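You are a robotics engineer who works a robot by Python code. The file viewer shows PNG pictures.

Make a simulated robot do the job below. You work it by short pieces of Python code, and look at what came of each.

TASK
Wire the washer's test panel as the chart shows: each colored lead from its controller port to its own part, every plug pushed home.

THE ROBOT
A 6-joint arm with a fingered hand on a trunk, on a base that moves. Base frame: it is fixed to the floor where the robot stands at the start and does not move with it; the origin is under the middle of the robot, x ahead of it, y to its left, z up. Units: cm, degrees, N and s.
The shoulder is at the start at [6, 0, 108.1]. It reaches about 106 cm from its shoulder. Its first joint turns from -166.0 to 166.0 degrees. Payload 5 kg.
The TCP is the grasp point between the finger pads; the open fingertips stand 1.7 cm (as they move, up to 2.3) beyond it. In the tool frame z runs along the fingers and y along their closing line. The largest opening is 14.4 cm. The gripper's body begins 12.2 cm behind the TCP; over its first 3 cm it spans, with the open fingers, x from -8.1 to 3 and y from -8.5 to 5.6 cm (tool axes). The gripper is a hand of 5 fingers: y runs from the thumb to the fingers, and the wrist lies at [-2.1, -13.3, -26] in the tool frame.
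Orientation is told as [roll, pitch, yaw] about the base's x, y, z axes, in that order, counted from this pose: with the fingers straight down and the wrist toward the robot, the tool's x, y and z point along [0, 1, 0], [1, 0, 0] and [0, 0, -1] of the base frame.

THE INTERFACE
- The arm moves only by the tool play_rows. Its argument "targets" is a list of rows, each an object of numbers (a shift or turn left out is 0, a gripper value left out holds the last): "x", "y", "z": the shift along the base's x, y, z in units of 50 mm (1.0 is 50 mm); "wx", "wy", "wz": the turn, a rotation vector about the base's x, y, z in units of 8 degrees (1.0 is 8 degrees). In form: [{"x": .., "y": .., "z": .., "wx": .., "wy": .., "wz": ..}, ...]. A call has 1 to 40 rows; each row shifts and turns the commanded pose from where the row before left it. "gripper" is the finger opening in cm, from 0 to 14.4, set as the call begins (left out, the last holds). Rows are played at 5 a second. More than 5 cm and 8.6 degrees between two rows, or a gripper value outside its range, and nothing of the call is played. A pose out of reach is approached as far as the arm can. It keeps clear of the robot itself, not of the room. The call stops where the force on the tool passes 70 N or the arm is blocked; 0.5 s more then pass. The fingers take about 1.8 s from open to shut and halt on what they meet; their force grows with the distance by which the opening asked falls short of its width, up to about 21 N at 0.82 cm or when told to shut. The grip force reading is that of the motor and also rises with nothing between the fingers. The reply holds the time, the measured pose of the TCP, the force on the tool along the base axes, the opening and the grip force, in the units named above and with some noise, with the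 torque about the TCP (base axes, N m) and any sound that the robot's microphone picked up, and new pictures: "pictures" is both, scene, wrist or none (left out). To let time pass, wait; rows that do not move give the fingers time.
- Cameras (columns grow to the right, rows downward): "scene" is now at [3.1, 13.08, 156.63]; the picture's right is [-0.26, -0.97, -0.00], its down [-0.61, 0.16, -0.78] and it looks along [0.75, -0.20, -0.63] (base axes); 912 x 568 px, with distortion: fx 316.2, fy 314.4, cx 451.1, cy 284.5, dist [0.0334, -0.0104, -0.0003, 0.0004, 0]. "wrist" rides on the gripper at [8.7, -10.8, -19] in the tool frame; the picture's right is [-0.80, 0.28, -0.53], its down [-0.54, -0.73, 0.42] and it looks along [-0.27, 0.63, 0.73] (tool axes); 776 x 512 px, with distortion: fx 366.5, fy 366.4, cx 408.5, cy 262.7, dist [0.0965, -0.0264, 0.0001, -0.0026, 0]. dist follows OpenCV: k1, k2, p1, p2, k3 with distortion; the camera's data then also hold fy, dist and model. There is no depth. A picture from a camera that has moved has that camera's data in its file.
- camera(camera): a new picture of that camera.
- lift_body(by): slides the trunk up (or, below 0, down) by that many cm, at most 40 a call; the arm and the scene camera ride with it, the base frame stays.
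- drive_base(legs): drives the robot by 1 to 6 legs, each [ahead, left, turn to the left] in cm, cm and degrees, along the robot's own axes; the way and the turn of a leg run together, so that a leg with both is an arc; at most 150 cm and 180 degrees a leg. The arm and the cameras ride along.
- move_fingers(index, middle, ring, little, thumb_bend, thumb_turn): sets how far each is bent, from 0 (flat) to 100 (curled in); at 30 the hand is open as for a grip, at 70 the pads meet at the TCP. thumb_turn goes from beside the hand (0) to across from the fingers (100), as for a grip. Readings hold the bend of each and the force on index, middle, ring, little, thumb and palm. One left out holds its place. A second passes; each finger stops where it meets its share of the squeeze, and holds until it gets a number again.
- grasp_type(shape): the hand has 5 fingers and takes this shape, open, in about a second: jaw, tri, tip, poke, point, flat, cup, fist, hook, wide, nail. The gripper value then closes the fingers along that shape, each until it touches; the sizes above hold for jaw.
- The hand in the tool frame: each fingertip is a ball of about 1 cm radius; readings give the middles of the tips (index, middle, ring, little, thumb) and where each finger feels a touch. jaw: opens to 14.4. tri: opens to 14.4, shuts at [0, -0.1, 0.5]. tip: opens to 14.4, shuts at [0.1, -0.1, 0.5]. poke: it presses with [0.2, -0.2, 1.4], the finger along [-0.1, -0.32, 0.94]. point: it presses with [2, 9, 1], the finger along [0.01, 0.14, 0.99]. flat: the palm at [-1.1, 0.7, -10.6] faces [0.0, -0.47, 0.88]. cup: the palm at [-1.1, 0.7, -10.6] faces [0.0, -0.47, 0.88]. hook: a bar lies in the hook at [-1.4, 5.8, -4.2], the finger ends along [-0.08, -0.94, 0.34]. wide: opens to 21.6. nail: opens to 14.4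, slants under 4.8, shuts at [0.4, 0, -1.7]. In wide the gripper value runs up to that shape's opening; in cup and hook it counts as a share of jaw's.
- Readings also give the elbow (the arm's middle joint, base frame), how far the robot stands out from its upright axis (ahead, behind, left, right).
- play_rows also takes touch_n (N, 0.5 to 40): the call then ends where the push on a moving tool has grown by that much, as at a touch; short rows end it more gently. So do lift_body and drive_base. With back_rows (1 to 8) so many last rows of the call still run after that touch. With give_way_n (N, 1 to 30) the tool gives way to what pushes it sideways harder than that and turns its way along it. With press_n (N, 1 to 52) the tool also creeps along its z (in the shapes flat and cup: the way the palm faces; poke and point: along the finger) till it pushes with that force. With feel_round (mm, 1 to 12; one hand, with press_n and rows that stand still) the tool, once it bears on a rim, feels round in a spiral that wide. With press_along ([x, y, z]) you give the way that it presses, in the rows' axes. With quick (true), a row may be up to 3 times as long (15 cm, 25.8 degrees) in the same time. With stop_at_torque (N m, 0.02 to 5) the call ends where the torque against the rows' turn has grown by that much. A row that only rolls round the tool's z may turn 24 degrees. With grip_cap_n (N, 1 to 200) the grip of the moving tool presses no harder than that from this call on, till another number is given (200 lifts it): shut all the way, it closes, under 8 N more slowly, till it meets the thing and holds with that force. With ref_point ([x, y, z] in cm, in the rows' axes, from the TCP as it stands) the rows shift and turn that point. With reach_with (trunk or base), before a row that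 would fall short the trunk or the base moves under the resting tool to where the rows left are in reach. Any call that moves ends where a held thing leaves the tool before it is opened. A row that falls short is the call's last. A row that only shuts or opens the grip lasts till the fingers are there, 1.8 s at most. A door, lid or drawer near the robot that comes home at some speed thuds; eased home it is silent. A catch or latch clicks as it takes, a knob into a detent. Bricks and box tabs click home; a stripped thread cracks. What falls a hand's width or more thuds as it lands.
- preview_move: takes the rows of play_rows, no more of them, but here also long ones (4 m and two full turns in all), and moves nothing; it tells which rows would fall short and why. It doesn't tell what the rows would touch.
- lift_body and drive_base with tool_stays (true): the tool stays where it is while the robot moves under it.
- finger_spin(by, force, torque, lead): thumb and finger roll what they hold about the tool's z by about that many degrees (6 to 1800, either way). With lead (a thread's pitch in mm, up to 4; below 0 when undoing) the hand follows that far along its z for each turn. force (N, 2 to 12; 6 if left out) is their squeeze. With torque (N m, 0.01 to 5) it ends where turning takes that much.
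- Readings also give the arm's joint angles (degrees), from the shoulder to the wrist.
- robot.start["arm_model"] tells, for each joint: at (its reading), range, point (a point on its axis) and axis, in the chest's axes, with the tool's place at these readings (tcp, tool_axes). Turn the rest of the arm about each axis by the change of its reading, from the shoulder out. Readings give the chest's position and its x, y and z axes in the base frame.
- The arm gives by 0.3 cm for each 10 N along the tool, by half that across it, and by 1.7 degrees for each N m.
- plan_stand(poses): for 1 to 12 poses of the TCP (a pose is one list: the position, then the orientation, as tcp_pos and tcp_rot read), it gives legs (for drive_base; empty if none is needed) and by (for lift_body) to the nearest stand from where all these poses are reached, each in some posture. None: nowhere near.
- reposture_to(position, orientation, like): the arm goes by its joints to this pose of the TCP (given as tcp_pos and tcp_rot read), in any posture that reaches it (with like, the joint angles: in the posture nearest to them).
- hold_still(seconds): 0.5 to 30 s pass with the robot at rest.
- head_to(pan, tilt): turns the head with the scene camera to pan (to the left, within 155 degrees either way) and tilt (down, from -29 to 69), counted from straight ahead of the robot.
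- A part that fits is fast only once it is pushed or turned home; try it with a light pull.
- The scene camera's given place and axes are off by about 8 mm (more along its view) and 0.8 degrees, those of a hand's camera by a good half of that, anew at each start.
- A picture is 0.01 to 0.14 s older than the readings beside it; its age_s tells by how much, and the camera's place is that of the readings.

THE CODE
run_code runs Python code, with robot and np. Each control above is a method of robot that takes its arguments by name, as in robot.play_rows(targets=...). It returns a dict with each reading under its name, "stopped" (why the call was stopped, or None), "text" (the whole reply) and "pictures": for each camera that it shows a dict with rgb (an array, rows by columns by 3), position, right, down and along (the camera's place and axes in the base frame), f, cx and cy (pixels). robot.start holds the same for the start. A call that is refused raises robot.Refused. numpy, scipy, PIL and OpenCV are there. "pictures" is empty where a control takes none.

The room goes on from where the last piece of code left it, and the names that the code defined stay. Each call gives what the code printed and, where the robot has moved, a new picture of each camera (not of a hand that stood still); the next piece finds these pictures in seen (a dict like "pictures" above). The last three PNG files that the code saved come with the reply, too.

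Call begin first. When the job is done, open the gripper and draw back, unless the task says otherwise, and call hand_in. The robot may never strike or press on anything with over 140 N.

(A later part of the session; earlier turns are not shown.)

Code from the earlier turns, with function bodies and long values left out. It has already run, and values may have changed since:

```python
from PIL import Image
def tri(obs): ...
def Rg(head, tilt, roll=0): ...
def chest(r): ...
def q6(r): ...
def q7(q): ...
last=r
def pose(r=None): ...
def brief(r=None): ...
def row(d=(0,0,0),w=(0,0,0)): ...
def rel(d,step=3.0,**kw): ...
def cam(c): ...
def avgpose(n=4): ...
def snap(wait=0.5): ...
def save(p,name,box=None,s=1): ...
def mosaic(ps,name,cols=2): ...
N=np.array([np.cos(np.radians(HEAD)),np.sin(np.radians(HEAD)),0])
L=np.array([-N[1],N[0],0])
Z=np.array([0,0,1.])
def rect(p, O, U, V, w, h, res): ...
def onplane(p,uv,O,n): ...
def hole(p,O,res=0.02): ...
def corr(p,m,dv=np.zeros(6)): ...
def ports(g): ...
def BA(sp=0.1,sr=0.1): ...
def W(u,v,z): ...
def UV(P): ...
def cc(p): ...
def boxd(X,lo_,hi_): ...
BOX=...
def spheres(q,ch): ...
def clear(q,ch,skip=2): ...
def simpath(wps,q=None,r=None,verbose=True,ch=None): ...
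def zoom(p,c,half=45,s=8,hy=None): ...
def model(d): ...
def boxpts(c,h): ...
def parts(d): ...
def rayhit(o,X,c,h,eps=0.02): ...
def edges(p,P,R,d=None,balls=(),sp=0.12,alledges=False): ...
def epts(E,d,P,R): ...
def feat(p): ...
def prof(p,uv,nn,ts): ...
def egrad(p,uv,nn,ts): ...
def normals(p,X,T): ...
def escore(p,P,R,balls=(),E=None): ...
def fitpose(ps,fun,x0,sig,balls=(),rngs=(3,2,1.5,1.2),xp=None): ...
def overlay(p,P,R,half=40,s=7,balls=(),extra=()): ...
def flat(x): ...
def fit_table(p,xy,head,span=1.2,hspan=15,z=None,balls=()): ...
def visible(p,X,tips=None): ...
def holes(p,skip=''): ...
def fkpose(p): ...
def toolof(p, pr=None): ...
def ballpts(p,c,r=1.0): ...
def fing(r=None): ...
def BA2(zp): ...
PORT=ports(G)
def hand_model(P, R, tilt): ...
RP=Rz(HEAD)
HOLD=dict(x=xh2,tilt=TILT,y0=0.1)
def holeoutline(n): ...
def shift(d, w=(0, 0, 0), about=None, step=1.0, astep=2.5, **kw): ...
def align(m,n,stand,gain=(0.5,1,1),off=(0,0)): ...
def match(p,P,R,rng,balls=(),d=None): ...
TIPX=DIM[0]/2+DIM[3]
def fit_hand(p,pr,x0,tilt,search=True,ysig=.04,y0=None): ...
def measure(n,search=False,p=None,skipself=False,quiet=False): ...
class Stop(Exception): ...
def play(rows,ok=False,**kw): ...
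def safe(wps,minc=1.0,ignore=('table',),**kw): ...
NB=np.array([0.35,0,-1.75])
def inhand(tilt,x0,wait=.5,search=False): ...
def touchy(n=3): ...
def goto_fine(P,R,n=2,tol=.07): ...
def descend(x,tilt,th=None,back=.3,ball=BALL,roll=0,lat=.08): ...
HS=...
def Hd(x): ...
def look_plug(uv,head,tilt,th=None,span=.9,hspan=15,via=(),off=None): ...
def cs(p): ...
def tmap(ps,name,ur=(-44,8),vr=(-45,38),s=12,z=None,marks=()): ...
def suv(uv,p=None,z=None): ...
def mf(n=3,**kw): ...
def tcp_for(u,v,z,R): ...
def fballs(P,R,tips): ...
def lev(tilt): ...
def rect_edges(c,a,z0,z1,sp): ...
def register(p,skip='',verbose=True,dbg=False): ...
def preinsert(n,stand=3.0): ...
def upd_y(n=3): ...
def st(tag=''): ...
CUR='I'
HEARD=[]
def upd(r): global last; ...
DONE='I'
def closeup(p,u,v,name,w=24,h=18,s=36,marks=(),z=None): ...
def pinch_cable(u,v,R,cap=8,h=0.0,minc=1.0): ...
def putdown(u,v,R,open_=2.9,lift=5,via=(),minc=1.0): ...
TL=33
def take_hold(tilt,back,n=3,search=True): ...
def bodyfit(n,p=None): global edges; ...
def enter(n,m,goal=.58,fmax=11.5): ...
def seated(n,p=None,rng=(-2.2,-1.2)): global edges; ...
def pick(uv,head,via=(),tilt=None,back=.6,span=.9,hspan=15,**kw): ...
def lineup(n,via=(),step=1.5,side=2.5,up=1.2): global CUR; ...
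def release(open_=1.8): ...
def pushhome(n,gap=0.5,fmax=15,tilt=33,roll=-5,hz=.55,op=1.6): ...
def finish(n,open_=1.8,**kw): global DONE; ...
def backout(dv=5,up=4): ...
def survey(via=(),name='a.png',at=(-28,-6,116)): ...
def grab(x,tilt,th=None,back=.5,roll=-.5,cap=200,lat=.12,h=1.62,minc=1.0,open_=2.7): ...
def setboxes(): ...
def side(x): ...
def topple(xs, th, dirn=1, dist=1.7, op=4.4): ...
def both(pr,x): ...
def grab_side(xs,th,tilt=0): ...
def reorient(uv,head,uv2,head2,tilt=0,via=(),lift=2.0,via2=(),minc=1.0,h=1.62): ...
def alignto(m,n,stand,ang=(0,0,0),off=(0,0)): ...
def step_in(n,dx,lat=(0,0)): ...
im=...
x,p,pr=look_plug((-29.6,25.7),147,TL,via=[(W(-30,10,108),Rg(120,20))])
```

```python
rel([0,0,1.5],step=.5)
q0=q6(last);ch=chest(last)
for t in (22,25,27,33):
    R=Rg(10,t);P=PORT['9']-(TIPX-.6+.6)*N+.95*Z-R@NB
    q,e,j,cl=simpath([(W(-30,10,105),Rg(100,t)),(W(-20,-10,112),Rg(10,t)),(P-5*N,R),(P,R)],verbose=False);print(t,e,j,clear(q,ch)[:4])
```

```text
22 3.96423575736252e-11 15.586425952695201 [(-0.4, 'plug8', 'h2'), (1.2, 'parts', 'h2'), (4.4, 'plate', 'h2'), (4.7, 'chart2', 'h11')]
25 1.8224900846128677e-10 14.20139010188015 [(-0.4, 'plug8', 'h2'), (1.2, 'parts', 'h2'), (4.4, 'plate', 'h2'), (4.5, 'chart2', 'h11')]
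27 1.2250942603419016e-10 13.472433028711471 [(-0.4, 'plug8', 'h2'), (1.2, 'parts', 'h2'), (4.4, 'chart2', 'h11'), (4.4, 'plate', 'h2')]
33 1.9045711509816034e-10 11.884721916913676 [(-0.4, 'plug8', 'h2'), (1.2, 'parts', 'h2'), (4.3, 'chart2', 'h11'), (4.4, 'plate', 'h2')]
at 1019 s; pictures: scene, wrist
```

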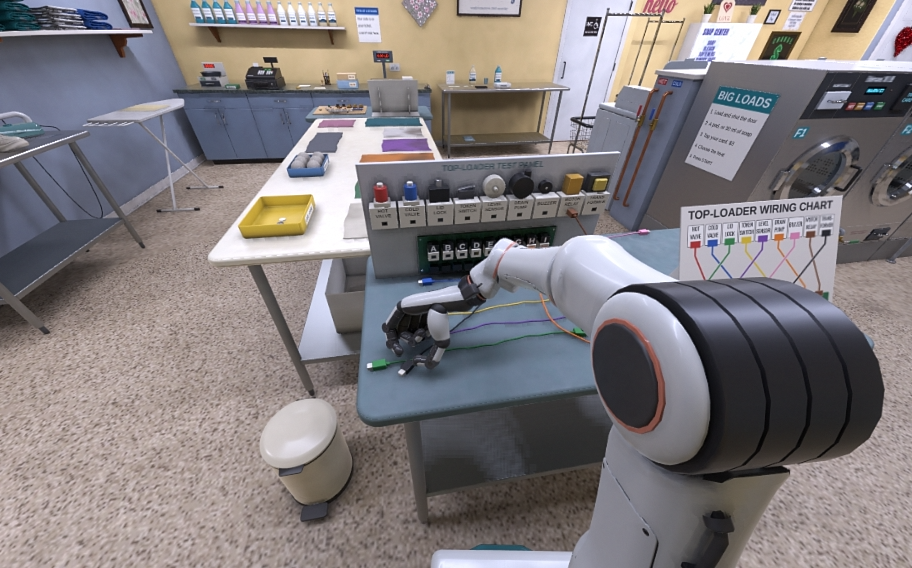

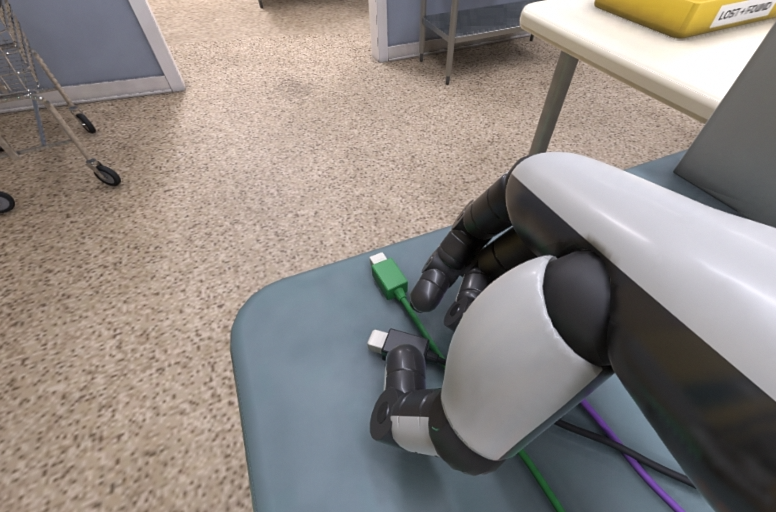

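```python
try: print(HS)
except Exception as e: print(e)
grab(x,24,back=.6,h=1.64);rel([0,0,2],step=.4);im=take_hold(24,.6);mosaic([im],'a.png',1)
```

```text
[((0.35, 2, -1.6), 0.9), ((0.3, -2, -1.8), 0.9), ((0.4, -5.4, -1.7), 1.15), ((0.3, -6, -5), 1.7), ((0, -5.5, -8), 2.4), ((0.4, 3.6, -2.9), 1), ((0.5, 5.6, -4.8), 1.2), ((0.8, 5, -8), 1.3), ((-2.5, 4, -5), 1.1), ((-5.4, 3.2, -5.6), 1.0), ((0.5, 2, -12), 2.7), ((-5.3, 2, -12), 2.8), ((0, -4, -12), 3), ((-2, -3, -16), 4.5), ((-2, -8, -20), 4.5), ((-2, -13, -26), 4.8), ((9, -11.5, -20), 2.8), ((5, -11, -21), 2.5)]
 down err [-0.05  0.16 -0.09] F [ 0.4 -0.3  0.5] None
 grip 20.8 0.84 [[0.35, 0.51, -1.34], [0.03, -1.25, -1.4]] F [-0.56, -0.51, 0.56]
 hold: contact [-0.36  0.39  1.31] plug [ 0.4   0.39  0.91  3.7  -0.35  3.91] e 0.14 gf 20.7
at 1032 s; pictures: scene, wrist, a.png
```

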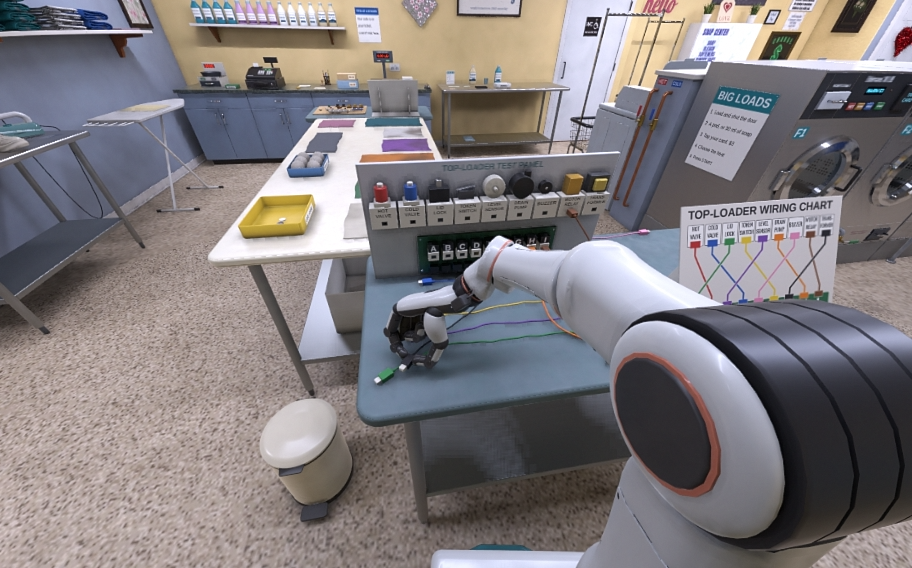

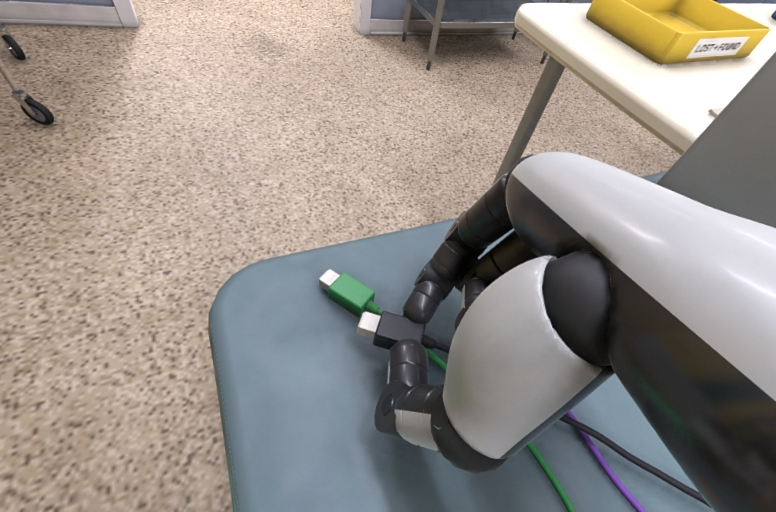

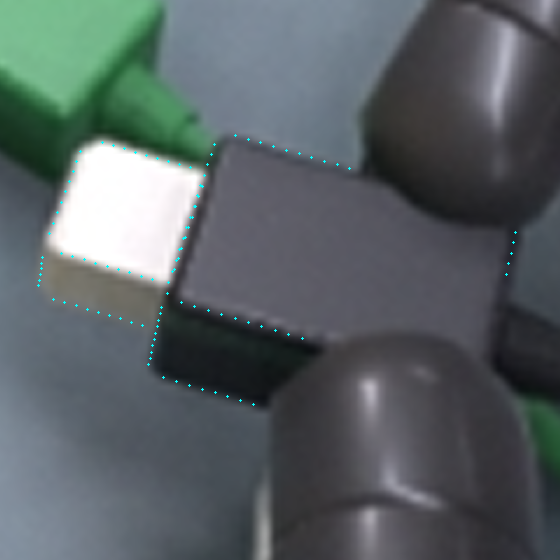

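```python
rel(np.array([0,0,2.5])-1.0*L+.5*N,step=.4);p=snap();fing();Image.fromarray(zoom(p,(390,325),90,4)).save('a.png')
```

```text
ff [20.5, 0.0, 0.0, 0.0, 20.4, 0.0] touch [[0.28, 0.44, -1.3], None, None, None, [0.11, -1.24, -1.41]] tips [0.52, 1.18, -1.52] [0.24, -2.06, -1.67]
at 1035 s; pictures: scene, wrist, a.png
```

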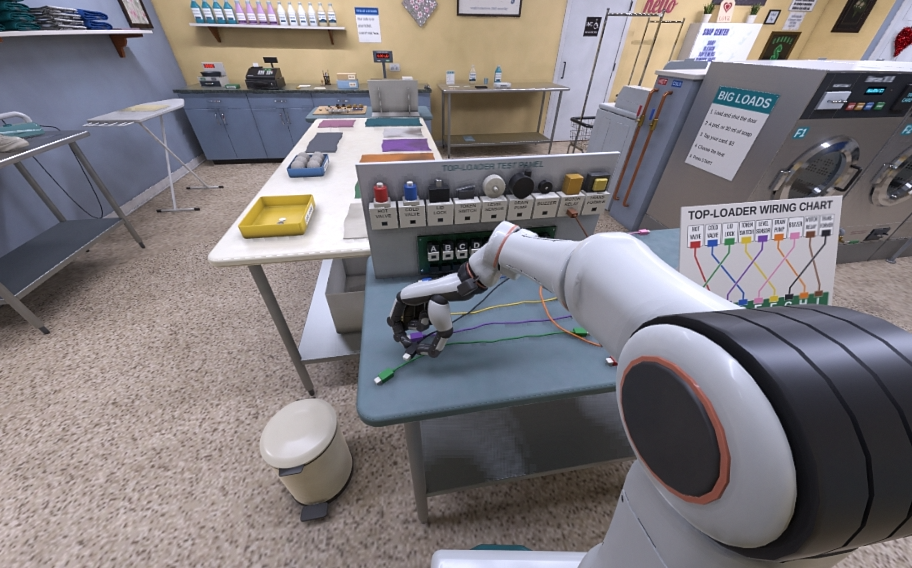

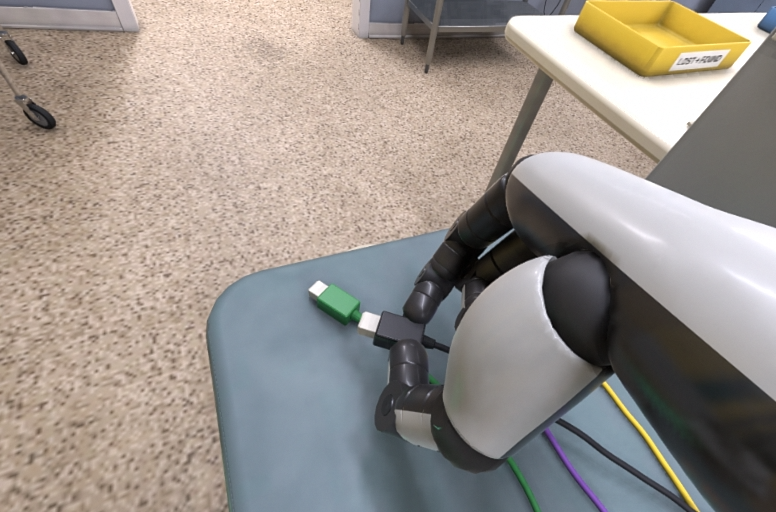

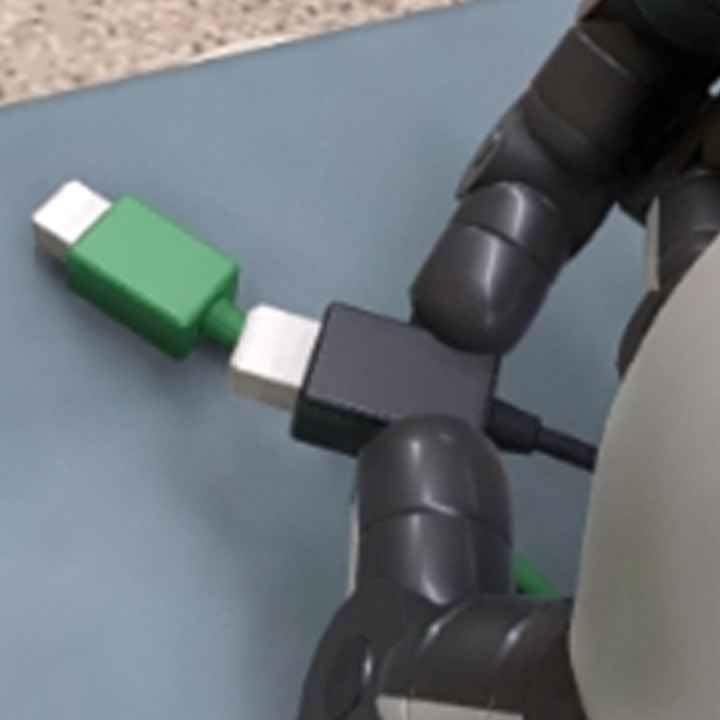

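```python
t=24
safe([(W(-28,14,103),Rg(110,t)),(W(-26,-4,111),Rg(60,t)),(W(-20,-20,113),Rg(15,t)),(W(-11,-27.5,111),Rg(8,t))],step=1.5,astep=4)
upd_y(3);m=measure('9',search=True);fing();mosaic([m['im']],'a.png',1)
```

```text
meas 9 tip [-8.16  0.91  2.35] rpy [ 1.6 -0.5  0.5] hand [ 0.43  0.38  0.94  1.36 -0.52  2.6 ] e 0.12  gf 21.0 F [-0.1  0.1 -0.1]
   ff [20.5, 0.1, 0.0, 0.0, 20.4, 0.0] touch [[0.31, 0.53, -1.26], None, None, None, [0.08, -1.3, -1.4]] tips [0.52, 1.18, -1.52] [0.34, -2.14, -1.7]
at 1047 s; pictures: scene, wrist, a.png
```

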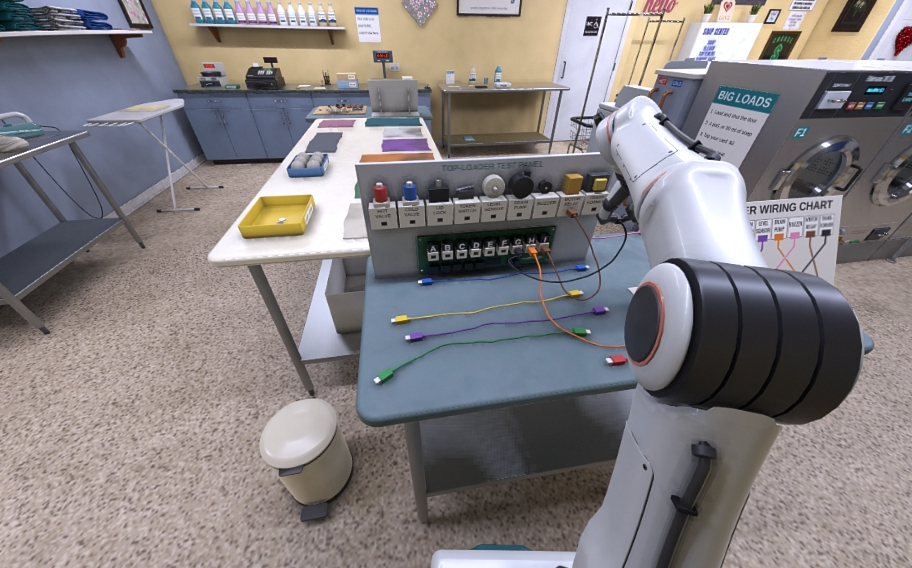

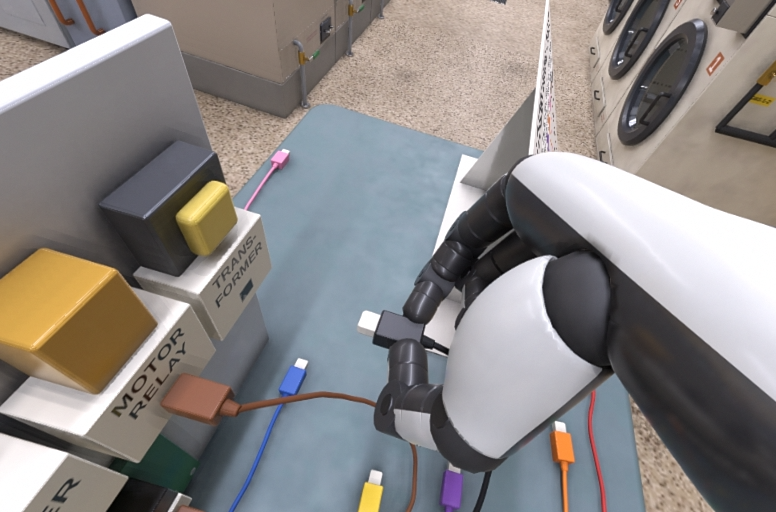

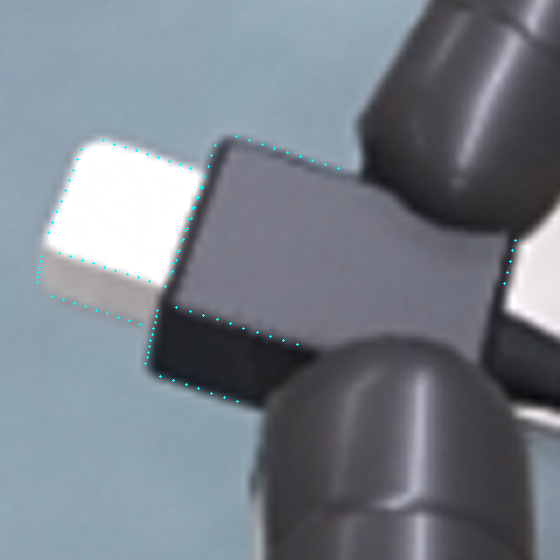

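```python
def gmeasure(n,tries=2,**kw):
    # measure, refusing a fit that jumps far from the last one
    x0=HOLD['x'].copy();m=measure(n,**kw)
    if np.abs(HOLD['x'][3:]-x0[3:]).max()>7 and not kw.get('search'):
        print('   jump, refit');HOLD['x']=x0;m=measure(n,search=True)
    return m
def lineup2(n,via=(),ang=(0,0,0),step=1.5,side=0,up=1.2,dz=0.02):
    global CUR;CUR=n
    P1,R1=preinsert(n,1.8)
    ign=('table',)+tuple(k for k in BOX if k.startswith('plug'))
    q,e,j,cl=simpath(list(via)+[(P1-3*N+side*L+up*Z,R1),(P1+.5*up*Z,R1),(P1,R1)],verbose=False);print(' clear',{k:v for k,v in cl.items() if v[0]<1.5})
    safe(list(via)+[(P1-3*N+side*L+up*Z,R1),(P1+.5*up*Z,R1),(P1,R1)],step=step,astep=4,ignore=ign)
    upd_y(4);m=measure(n,search=True);ims=[m['im']]
    if np.abs(m['ang']).max()>25 or np.abs(m['err'][1:]).max()>1.2: mosaic(ims,'a.png',1);raise Stop('big in-hand change')
    a=np.array(ang,float)
    alignto(m,n,1.0,a+(m['ang']-a)*np.array([.3,0,0]));m=gmeasure(n)
    alignto(m,n,.4,a+(m['ang']-a)*np.array([.6,.4,.4]));y=HOLD['y0'];upd_y(3);HOLD['y0']=(y+2*HOLD['y0'])/3;m=gmeasure(n)
    for k in range(3):
        d=(np.array([0,0,dz])-m['err'])*.85;d[0]=0
        if np.abs(d).max()<.04: break
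        shift(RP@d);m=gmeasure(n)
    ims.append(m['im']);print(' contact',HOLD['c'],clear(q6(last),chest(last))[:2]);fing();return m,ims
def enter2(n,m,goal=.55,fmax=11.5):
    d=m['err'];F=np.zeros(3);stall=0
    play([row(N*(-d[0]-.1)/3)]*3)
    for i in range(16):
        d0=d[0];d,F,im=step_in(n,.15,(np.clip(F[1]*.012,-.03,.03),np.clip(F[2]*.012,-.03,.03)))
        if d[0]>=goal or (d[0]>.42 and F[0]<-fmax+1.5): return True,d,im
        if F[0]<-fmax or (F[0]<-8 and d[0]<.1): return False,d,im
    return d[0]>.42,d,im
m,ims=lineup2('9',ang=(2,0,0));mosaic(ims,'a.png',2)
```

```text
clear {'plug8': (0.4, 'h2')}
  meas 9 tip [-1.83 -0.05 -0.01] rpy [0.7 0.2 1. ] hand [0.4  0.4  0.92 1.53 0.13 3.51] e 0.09  gf 21.4 F [ 0.   0.2 -0.1]
  meas 9 tip [-1.05 -0.04 -0.02] rpy [ 1.4  0.1 -0. ] hand [0.4  0.4  0.93 1.3  0.2  3.51] e 0.12  gf 21.3 F [ 0.1  0.1 -0.2]
  meas 9 tip [-0.45  0.02  0.05] rpy [ 1.2  0.4 -0.1] hand [0.4  0.39 0.9  1.12 0.51 3.33] e 0.12  gf 20.7 F [ 0.3  0.1 -0.2]
 contact [-0.41  0.38  1.27] [(-0.2, 'plug8', 'h2'), (2.2, 'parts', 'h2')]
   ff [21.2, 0.0, 0.1, 0.0, 21.2, 0.0] touch [[0.2, 0.53, -1.26], None, None, None, [0.05, -1.2, -1.47]] tips [0.52, 1.18, -1.52] [0.21, -2.06, -1.72]
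at 1056 s; pictures: scene, wrist, a.png
```

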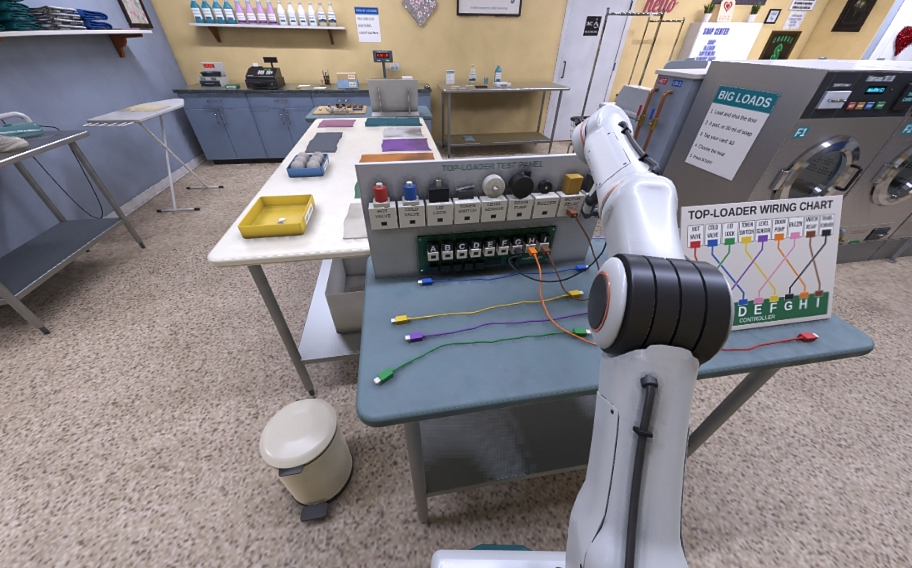

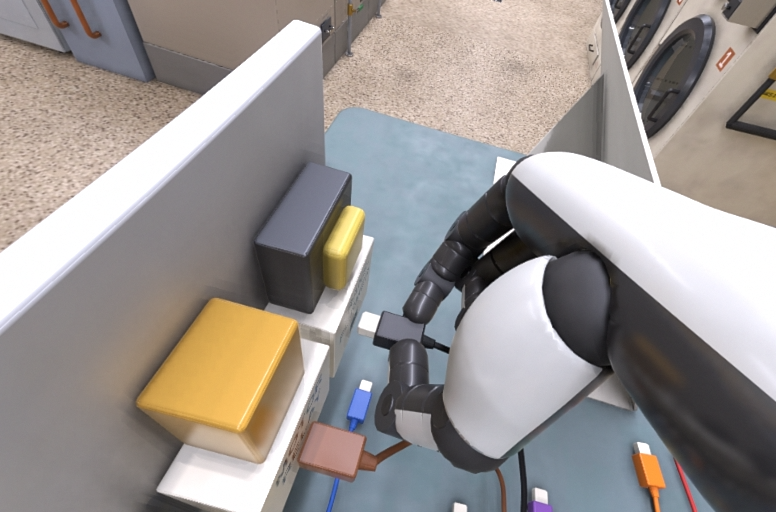

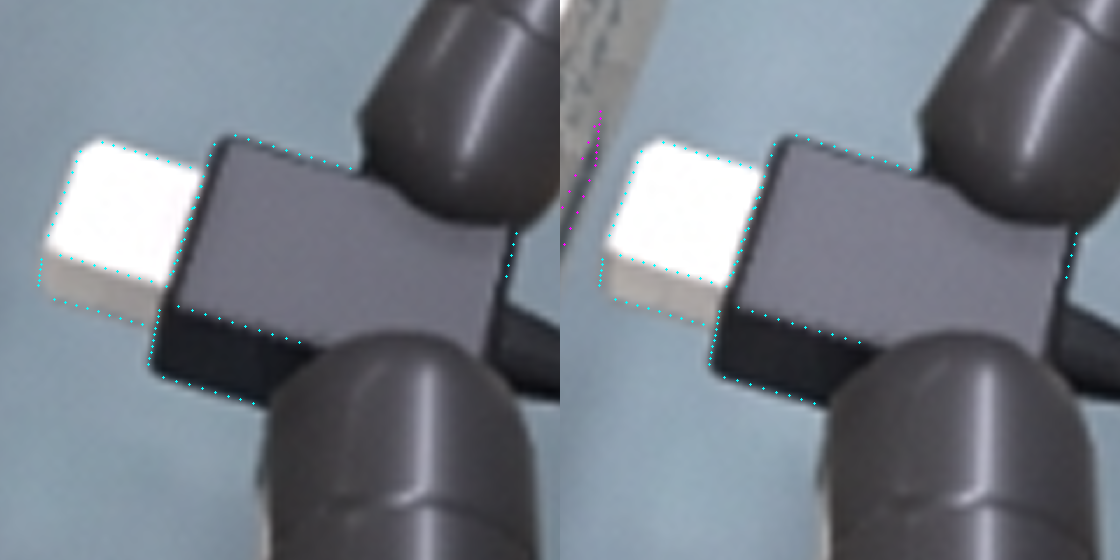

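```python
ok,d,im=enter2('9',m);print(ok,d);fing();mosaic([im],'a.png',1)
```

```text
in [ 0.06 -0.07 -0.03] [2. 2. 0.] F [-0.5 -0.4 -0.8] hand [0.37 0.39 0.88 2.03 2.44 4.05] 20.0 19.9
  in [ 0.11 -0.03 -0.03] [2. 2. 1.] F [-2.3 -0.6 -0.4] hand [0.34 0.39 0.9  2.01 2.45 4.57] 20.7 20.2
  in [ 0.16 -0.03  0.06] [2. 4. 1.] F [-5.6 -1.1 -0. ] hand [0.3  0.39 0.91 1.76 3.85 4.63] 21.1 20.3
  in [ 0.29 -0.07  0.01] [2. 4. 1.] F [-5.9 -0.7 -0.4] hand [0.29 0.39 0.9  1.69 4.05 4.73] 21.0 20.5
  in [ 0.37 -0.02  0.01] [2. 4. 1.] F [-6.5 -1.   0.2] hand [0.29 0.39 0.91 1.63 3.78 5.01] 21.1 20.6
  in [ 0.38 -0.08 -0.04] [2. 6. 1.] F [-8.9 -0.8 -0.4] hand [0.25 0.39 0.9  1.59 6.17 4.19] 21.5 20.4
  in [ 0.4 -0.1 -0. ] [1. 6. 1.] F [-11.2  -0.7  -0.5] hand [0.21 0.39 0.87 1.44 6.64 4.78] 21.5 20.8
  in [ 0.46 -0.1  -0.03] [1. 7. 2.] F [-14.9  -0.1  -0.6] hand [0.15 0.4  0.83 1.17 7.12 5.89] 21.7 22.3
True [ 0.46 -0.1  -0.03]
   ff [21.7, 0.1, 0.1, 0.0, 22.3, 0.0] touch [[0.14, 0.61, -1.29], None, None, None, [0.17, -1.24, -1.65]] tips [0.52, 1.18, -1.52] [0.12, -2.0, -1.76]
at 1070 s; pictures: scene, wrist, a.png
```

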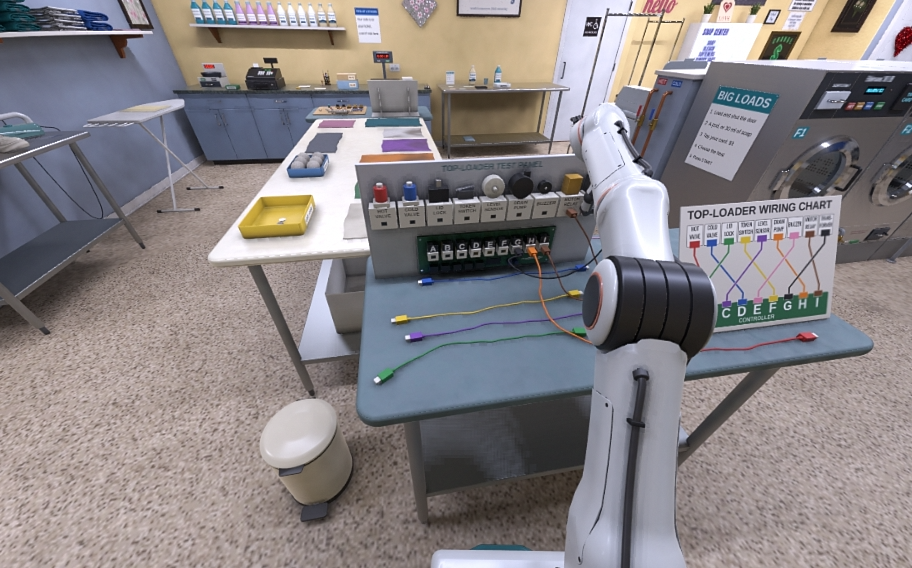

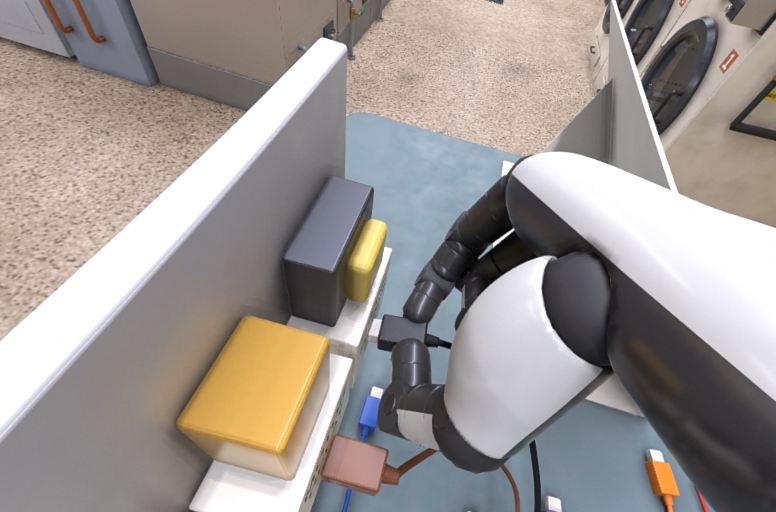

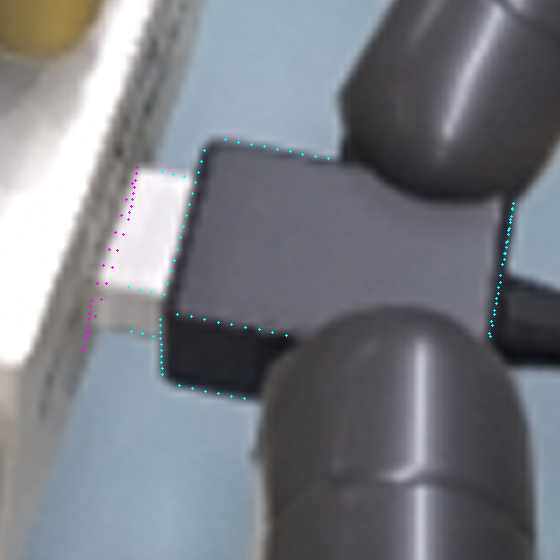

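```python
for i in range(3):
    d,F,im=step_in('9',0.0,(0,-.08))
    if d[0]>.58: break
fing();mosaic([im],'a.png',1)
```

```text
in [ 0.48 -0.09 -0.  ] [1. 7. 2.] F [-15.5  -1.    0.5] hand [0.16 0.4  0.85 1.13 7.14 5.57] 22.3 22.1
  in [ 0.48 -0.09 -0.03] [1. 7. 2.] F [-14.5   0.2   0.9] hand [0.18 0.4  0.86 1.15 6.87 5.03] 22.5 23.2
  in [ 0.52 -0.12 -0.1 ] [1. 6. 1.] F [-14.8   0.3   2.2] hand [0.18 0.4  0.89 1.27 6.43 4.48] 22.8 23.6
   ff [22.8, 0.0, 0.0, 0.0, 23.6, 0.0] touch [[0.24, 0.52, -1.28], None, None, None, [0.21, -1.23, -1.61]] tips [0.52, 1.18, -1.52] [0.14, -2.01, -1.77]
at 1075 s; pictures: scene, wrist, a.png
```

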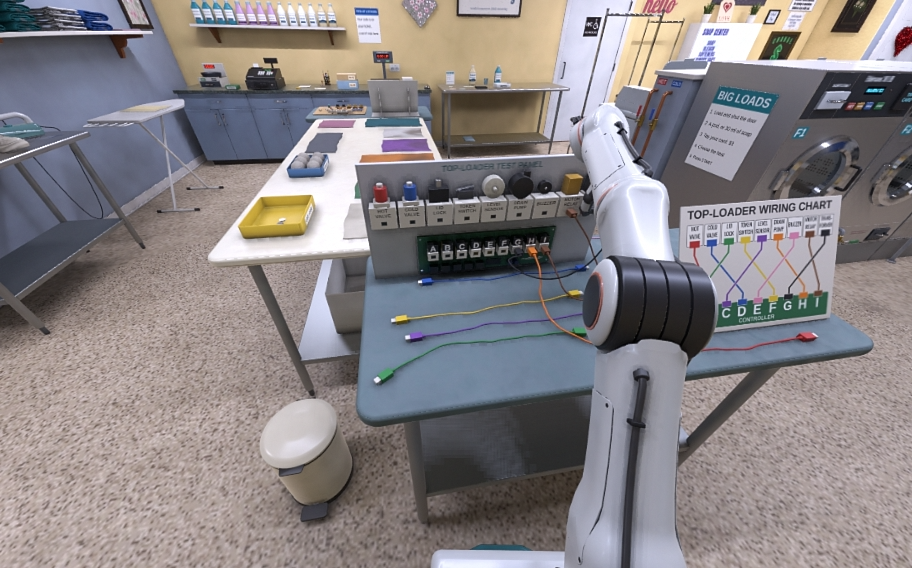

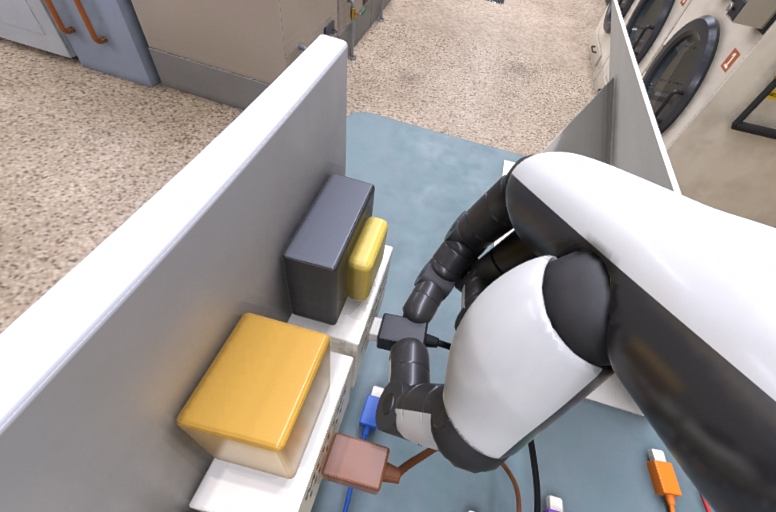

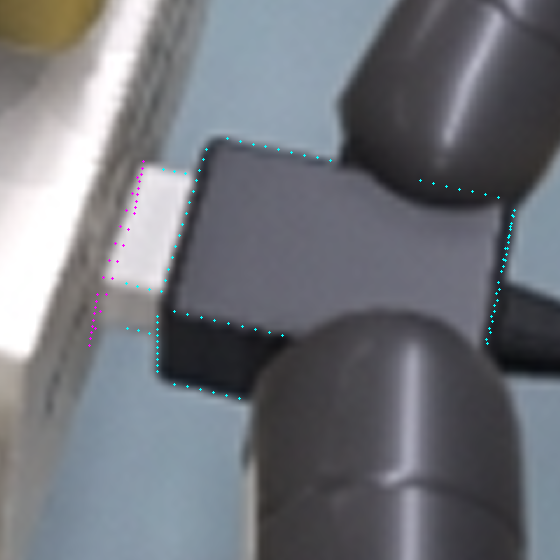

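```python
bx=BOX.pop('plug8')
try:
    ims=finish('9',open_=1.7,roll=-2,hz=.5);mosaic(ims,'a.png',3)
finally: BOX['plug8']=bx
print(DONE,HEARD[-2:]);setboxes()
```

```text
released F [ 0.1 -1.3  1.3] [0.0, 0.0, 0.0, 0.1, 1.8, 0.0] 1.56
 port 9 gap 0.59 [ 0.02  0.01  2.48  0.13 -1.94] e 0.18
  >> 1105.3 ['heard: snap']
  start F [0.1 0.2 0.4] touch 0.48; 0.37:-5 0.39:-7 0.45:-9 0.65:-12 0.71:-12 0.75:-11 0.79:-13 0.94:-13 0.96:-18 end F [-18.5   1.1  -0.1] M [ 0.01 -0.19 -0.04] 14.9 3.8
 port 9 gap 0.14 [-0.05  0.02  0.15 -7.38  4.86] e 0.17
I8HG9 [(985.0, ['heard: snap']), (1105.3, ['heard: snap'])]
at 1113 s; pictures: scene, wrist, a.png
```

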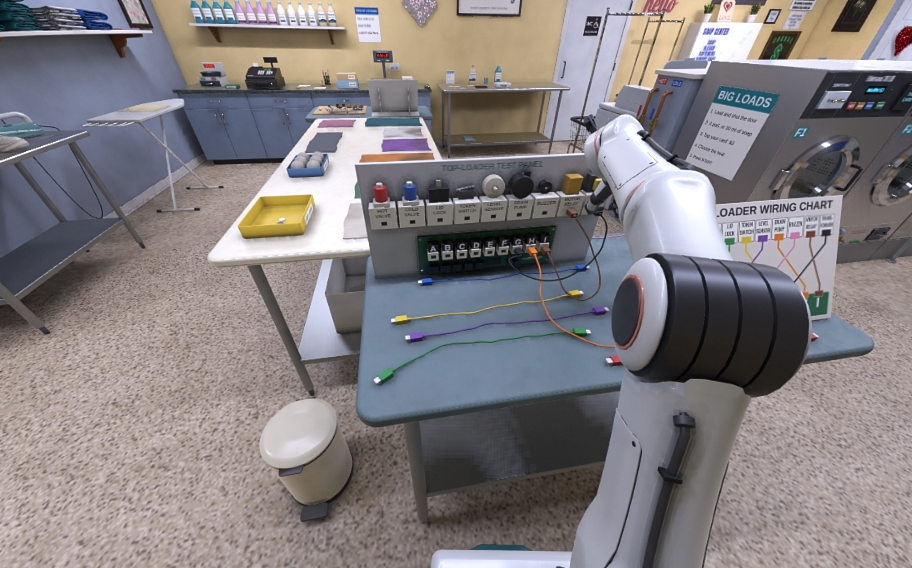

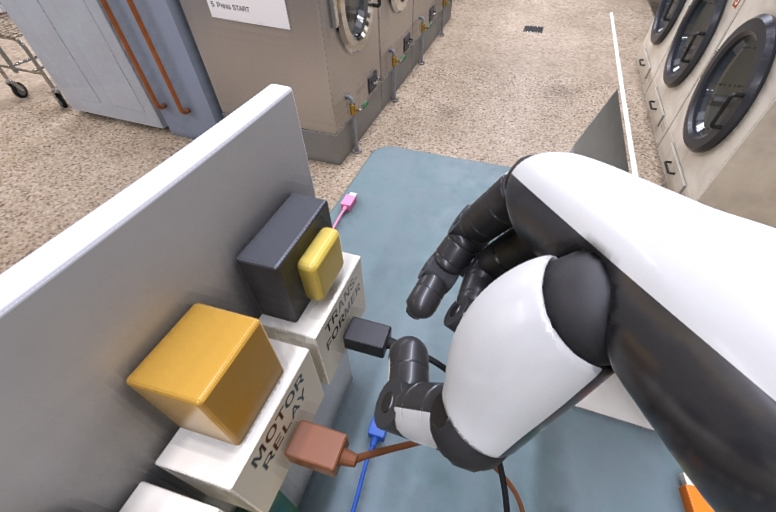

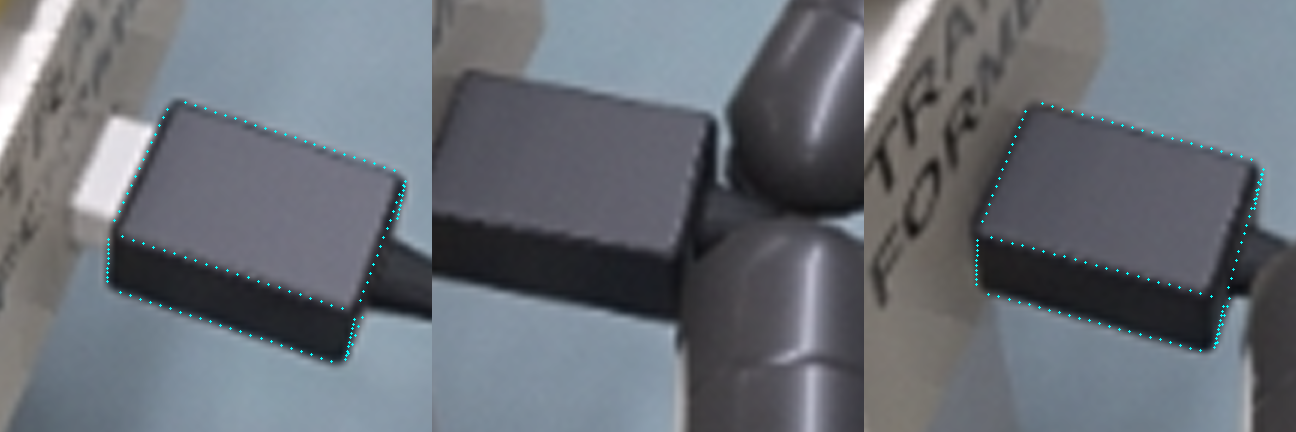

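```python
P,R=pose();safe([(P-2*N+4*Z,None),(P-9*N+5*L+9*Z,None)],step=1.5,gripper=2.7,minc=0.3);p,s=survey()
```

```text
at 1120 s; pictures: scene, wrist, a.png
```

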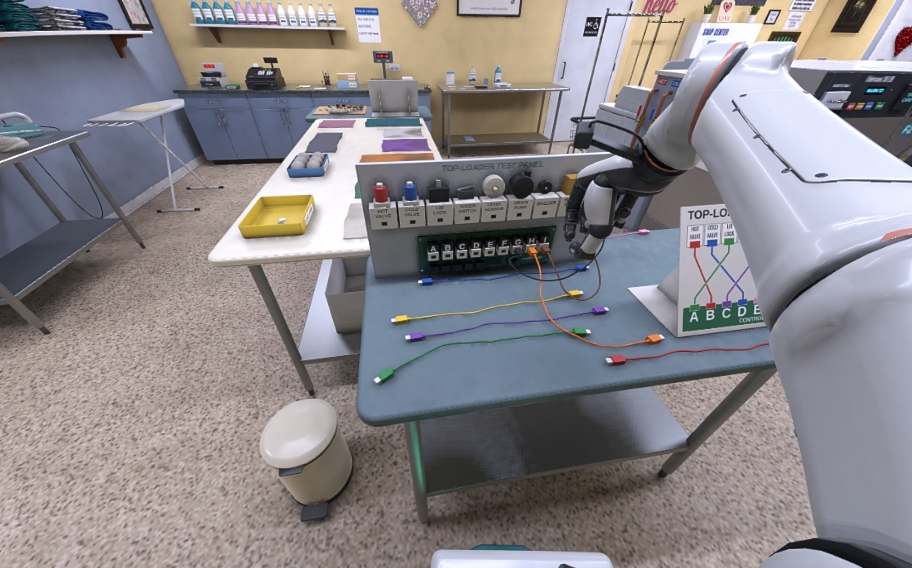

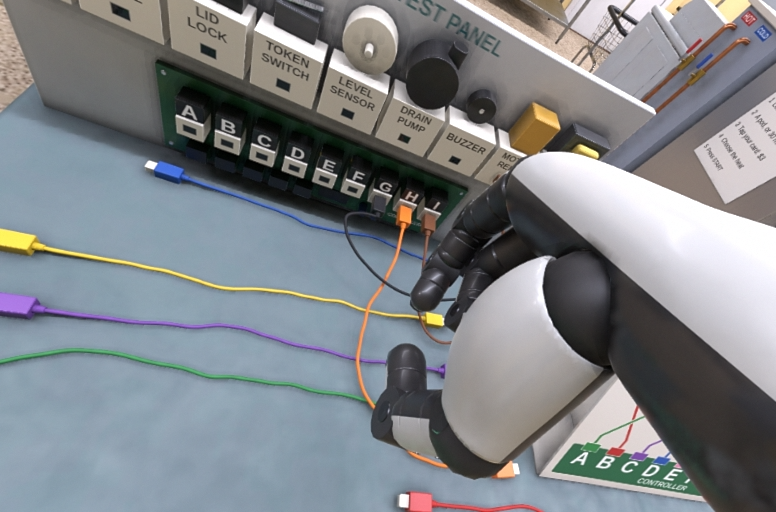

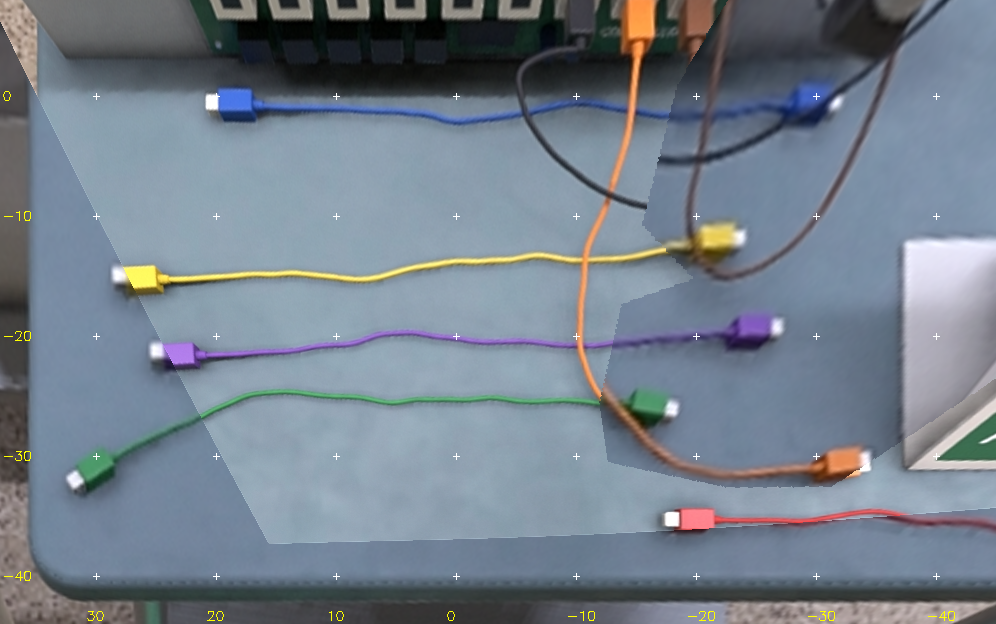

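```python
p0,s0=p,s
safe([(W(-20,2,112),Rg(30,25)),(W(-10,0,106),Rg(10,33))],step=2.5);p1=snap();s1=cam('scene')
mosaic([zoom(p0,(370,235),50,6),zoom(p1,(370,350),100,3),zoom(s0,(525,262),30,10)],'a.png',3)
```

```text
at 1125 s; pictures: scene, wrist, a.png
```

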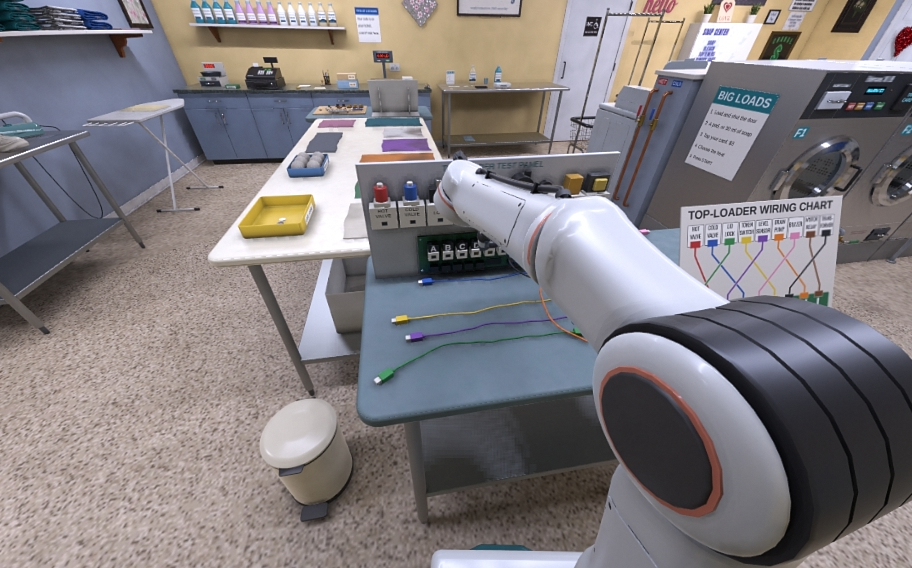

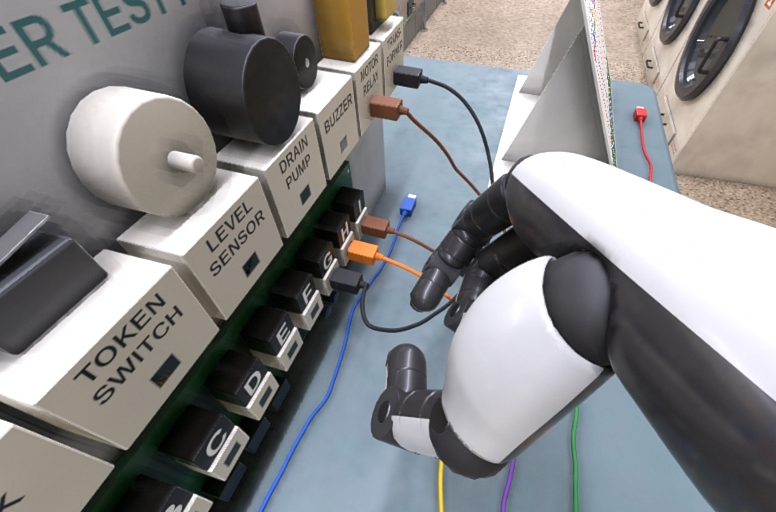

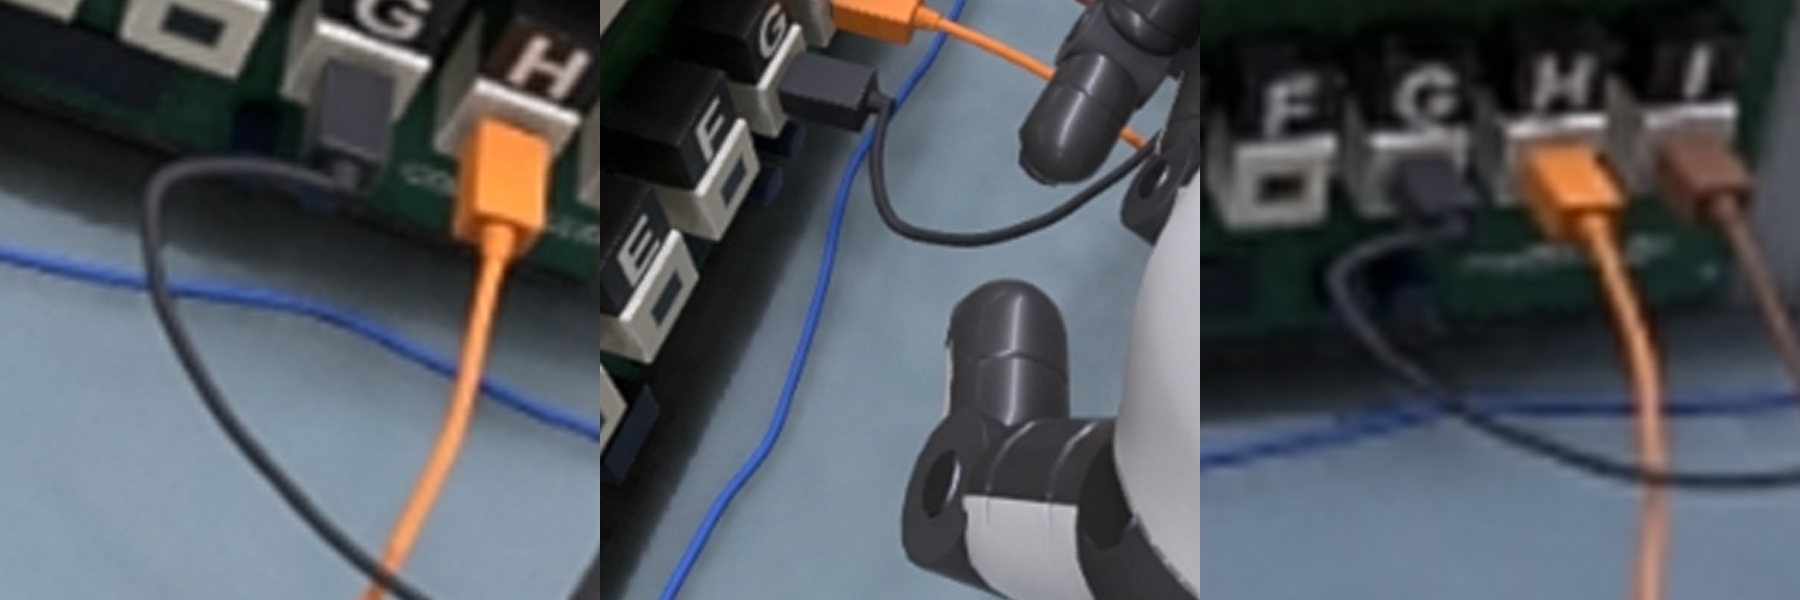

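```python
def curve3(pa,A,pb,B):
    B=np.array(B,float);t=np.linspace(0,len(B)-1,300);Bd=np.c_[np.interp(t,range(len(B)),B[:,0]),np.interp(t,range(len(B)),B[:,1])]
    out=[]
    for a in A:
        res=[tri([(pa,a),(pb,b)]) for b in Bd];e=np.array([sum(r[1]) for r in res]);idx=[i for i in range(len(e)) if e[i]<1.6 and e[i]<=e[max(0,i-6):i+7].min()]
        sel=[];
        for i in idx:
            if not sel or i-sel[-1]>8: sel.append(i)
        print(np.round(a),[(round(t[i],1),UV(res[i][0]).round(1).tolist()) for i in sel])
r0=register(p0,skip=DONE,verbose=False)[0];r1=register(p1,skip=DONE,verbose=False)[0]
A=[(320+x/6,185+y/6) for x,y in [(340,178),(260,165),(185,168),(150,210),(160,300),(215,405),(300,510),(390,580)]]
B=[(270+(x-600)/3,250+y/3) for x,y in [(888,105),(877,150),(880,195),(900,228),(960,241),(1030,228),(1090,195),(1150,150)]]
curve3(r0,A,r1,B)
```

```text
[377. 215.] [(np.float64(0.0), [-3.5, -7.8, 98.9])]
[363. 212.] [(np.float64(1.0), [-3.9, -6.0, 98.9])]
[351. 213.] [(np.float64(2.2), [-4.8, -4.3, 99.0])]
[345. 220.] [(np.float64(3.3), [-6.1, -3.8, 98.8]), (np.float64(6.1), [-11.3, -2.7, 105.0])]
[347. 235.] [(np.float64(4.1), [-7.1, -4.7, 97.3]), (np.float64(4.6), [-8.4, -4.4, 98.9]), (np.float64(4.9), [-9.1, -4.2, 99.8])]
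[356. 252.] [(np.float64(4.1), [-6.3, -7.2, 92.8]), (np.float64(4.8), [-8.1, -6.6, 95.3]), (np.float64(5.2), [-9.0, -6.4, 96.6])]
[370. 270.] [(np.float64(3.2), [-1.5, -12.6, 82.3]), (np.float64(6.2), [-10.5, -8.8, 95.8])]
[385. 282.] [(np.float64(2.3), [3.1, -19.0, 72.6])]
at 1125 s; pictures: none, as the robot has not moved
```

```python
R=Rg(10,28);tgt=tcp_for(-6.1,-3.85,99.1,R)
safe([(tgt+3*Z,R)],step=1.5,gripper=2.4,minc=.5);goto_fine(tgt+3*Z,R,1);rel([0,0,-3],step=.4,touch_n=2.5);p=snap();fing();Image.fromarray(zoom(p,(400,325),70,5)).save('a.png')
```

```text
ff [0.1, 0.1, 0.0, 0.1, 0.0, 0.1] touch None tips [0.23, 2.3, -1.57] [0.26, -2.38, -1.81]
at 1130 s; pictures: scene, wrist, a.png
```

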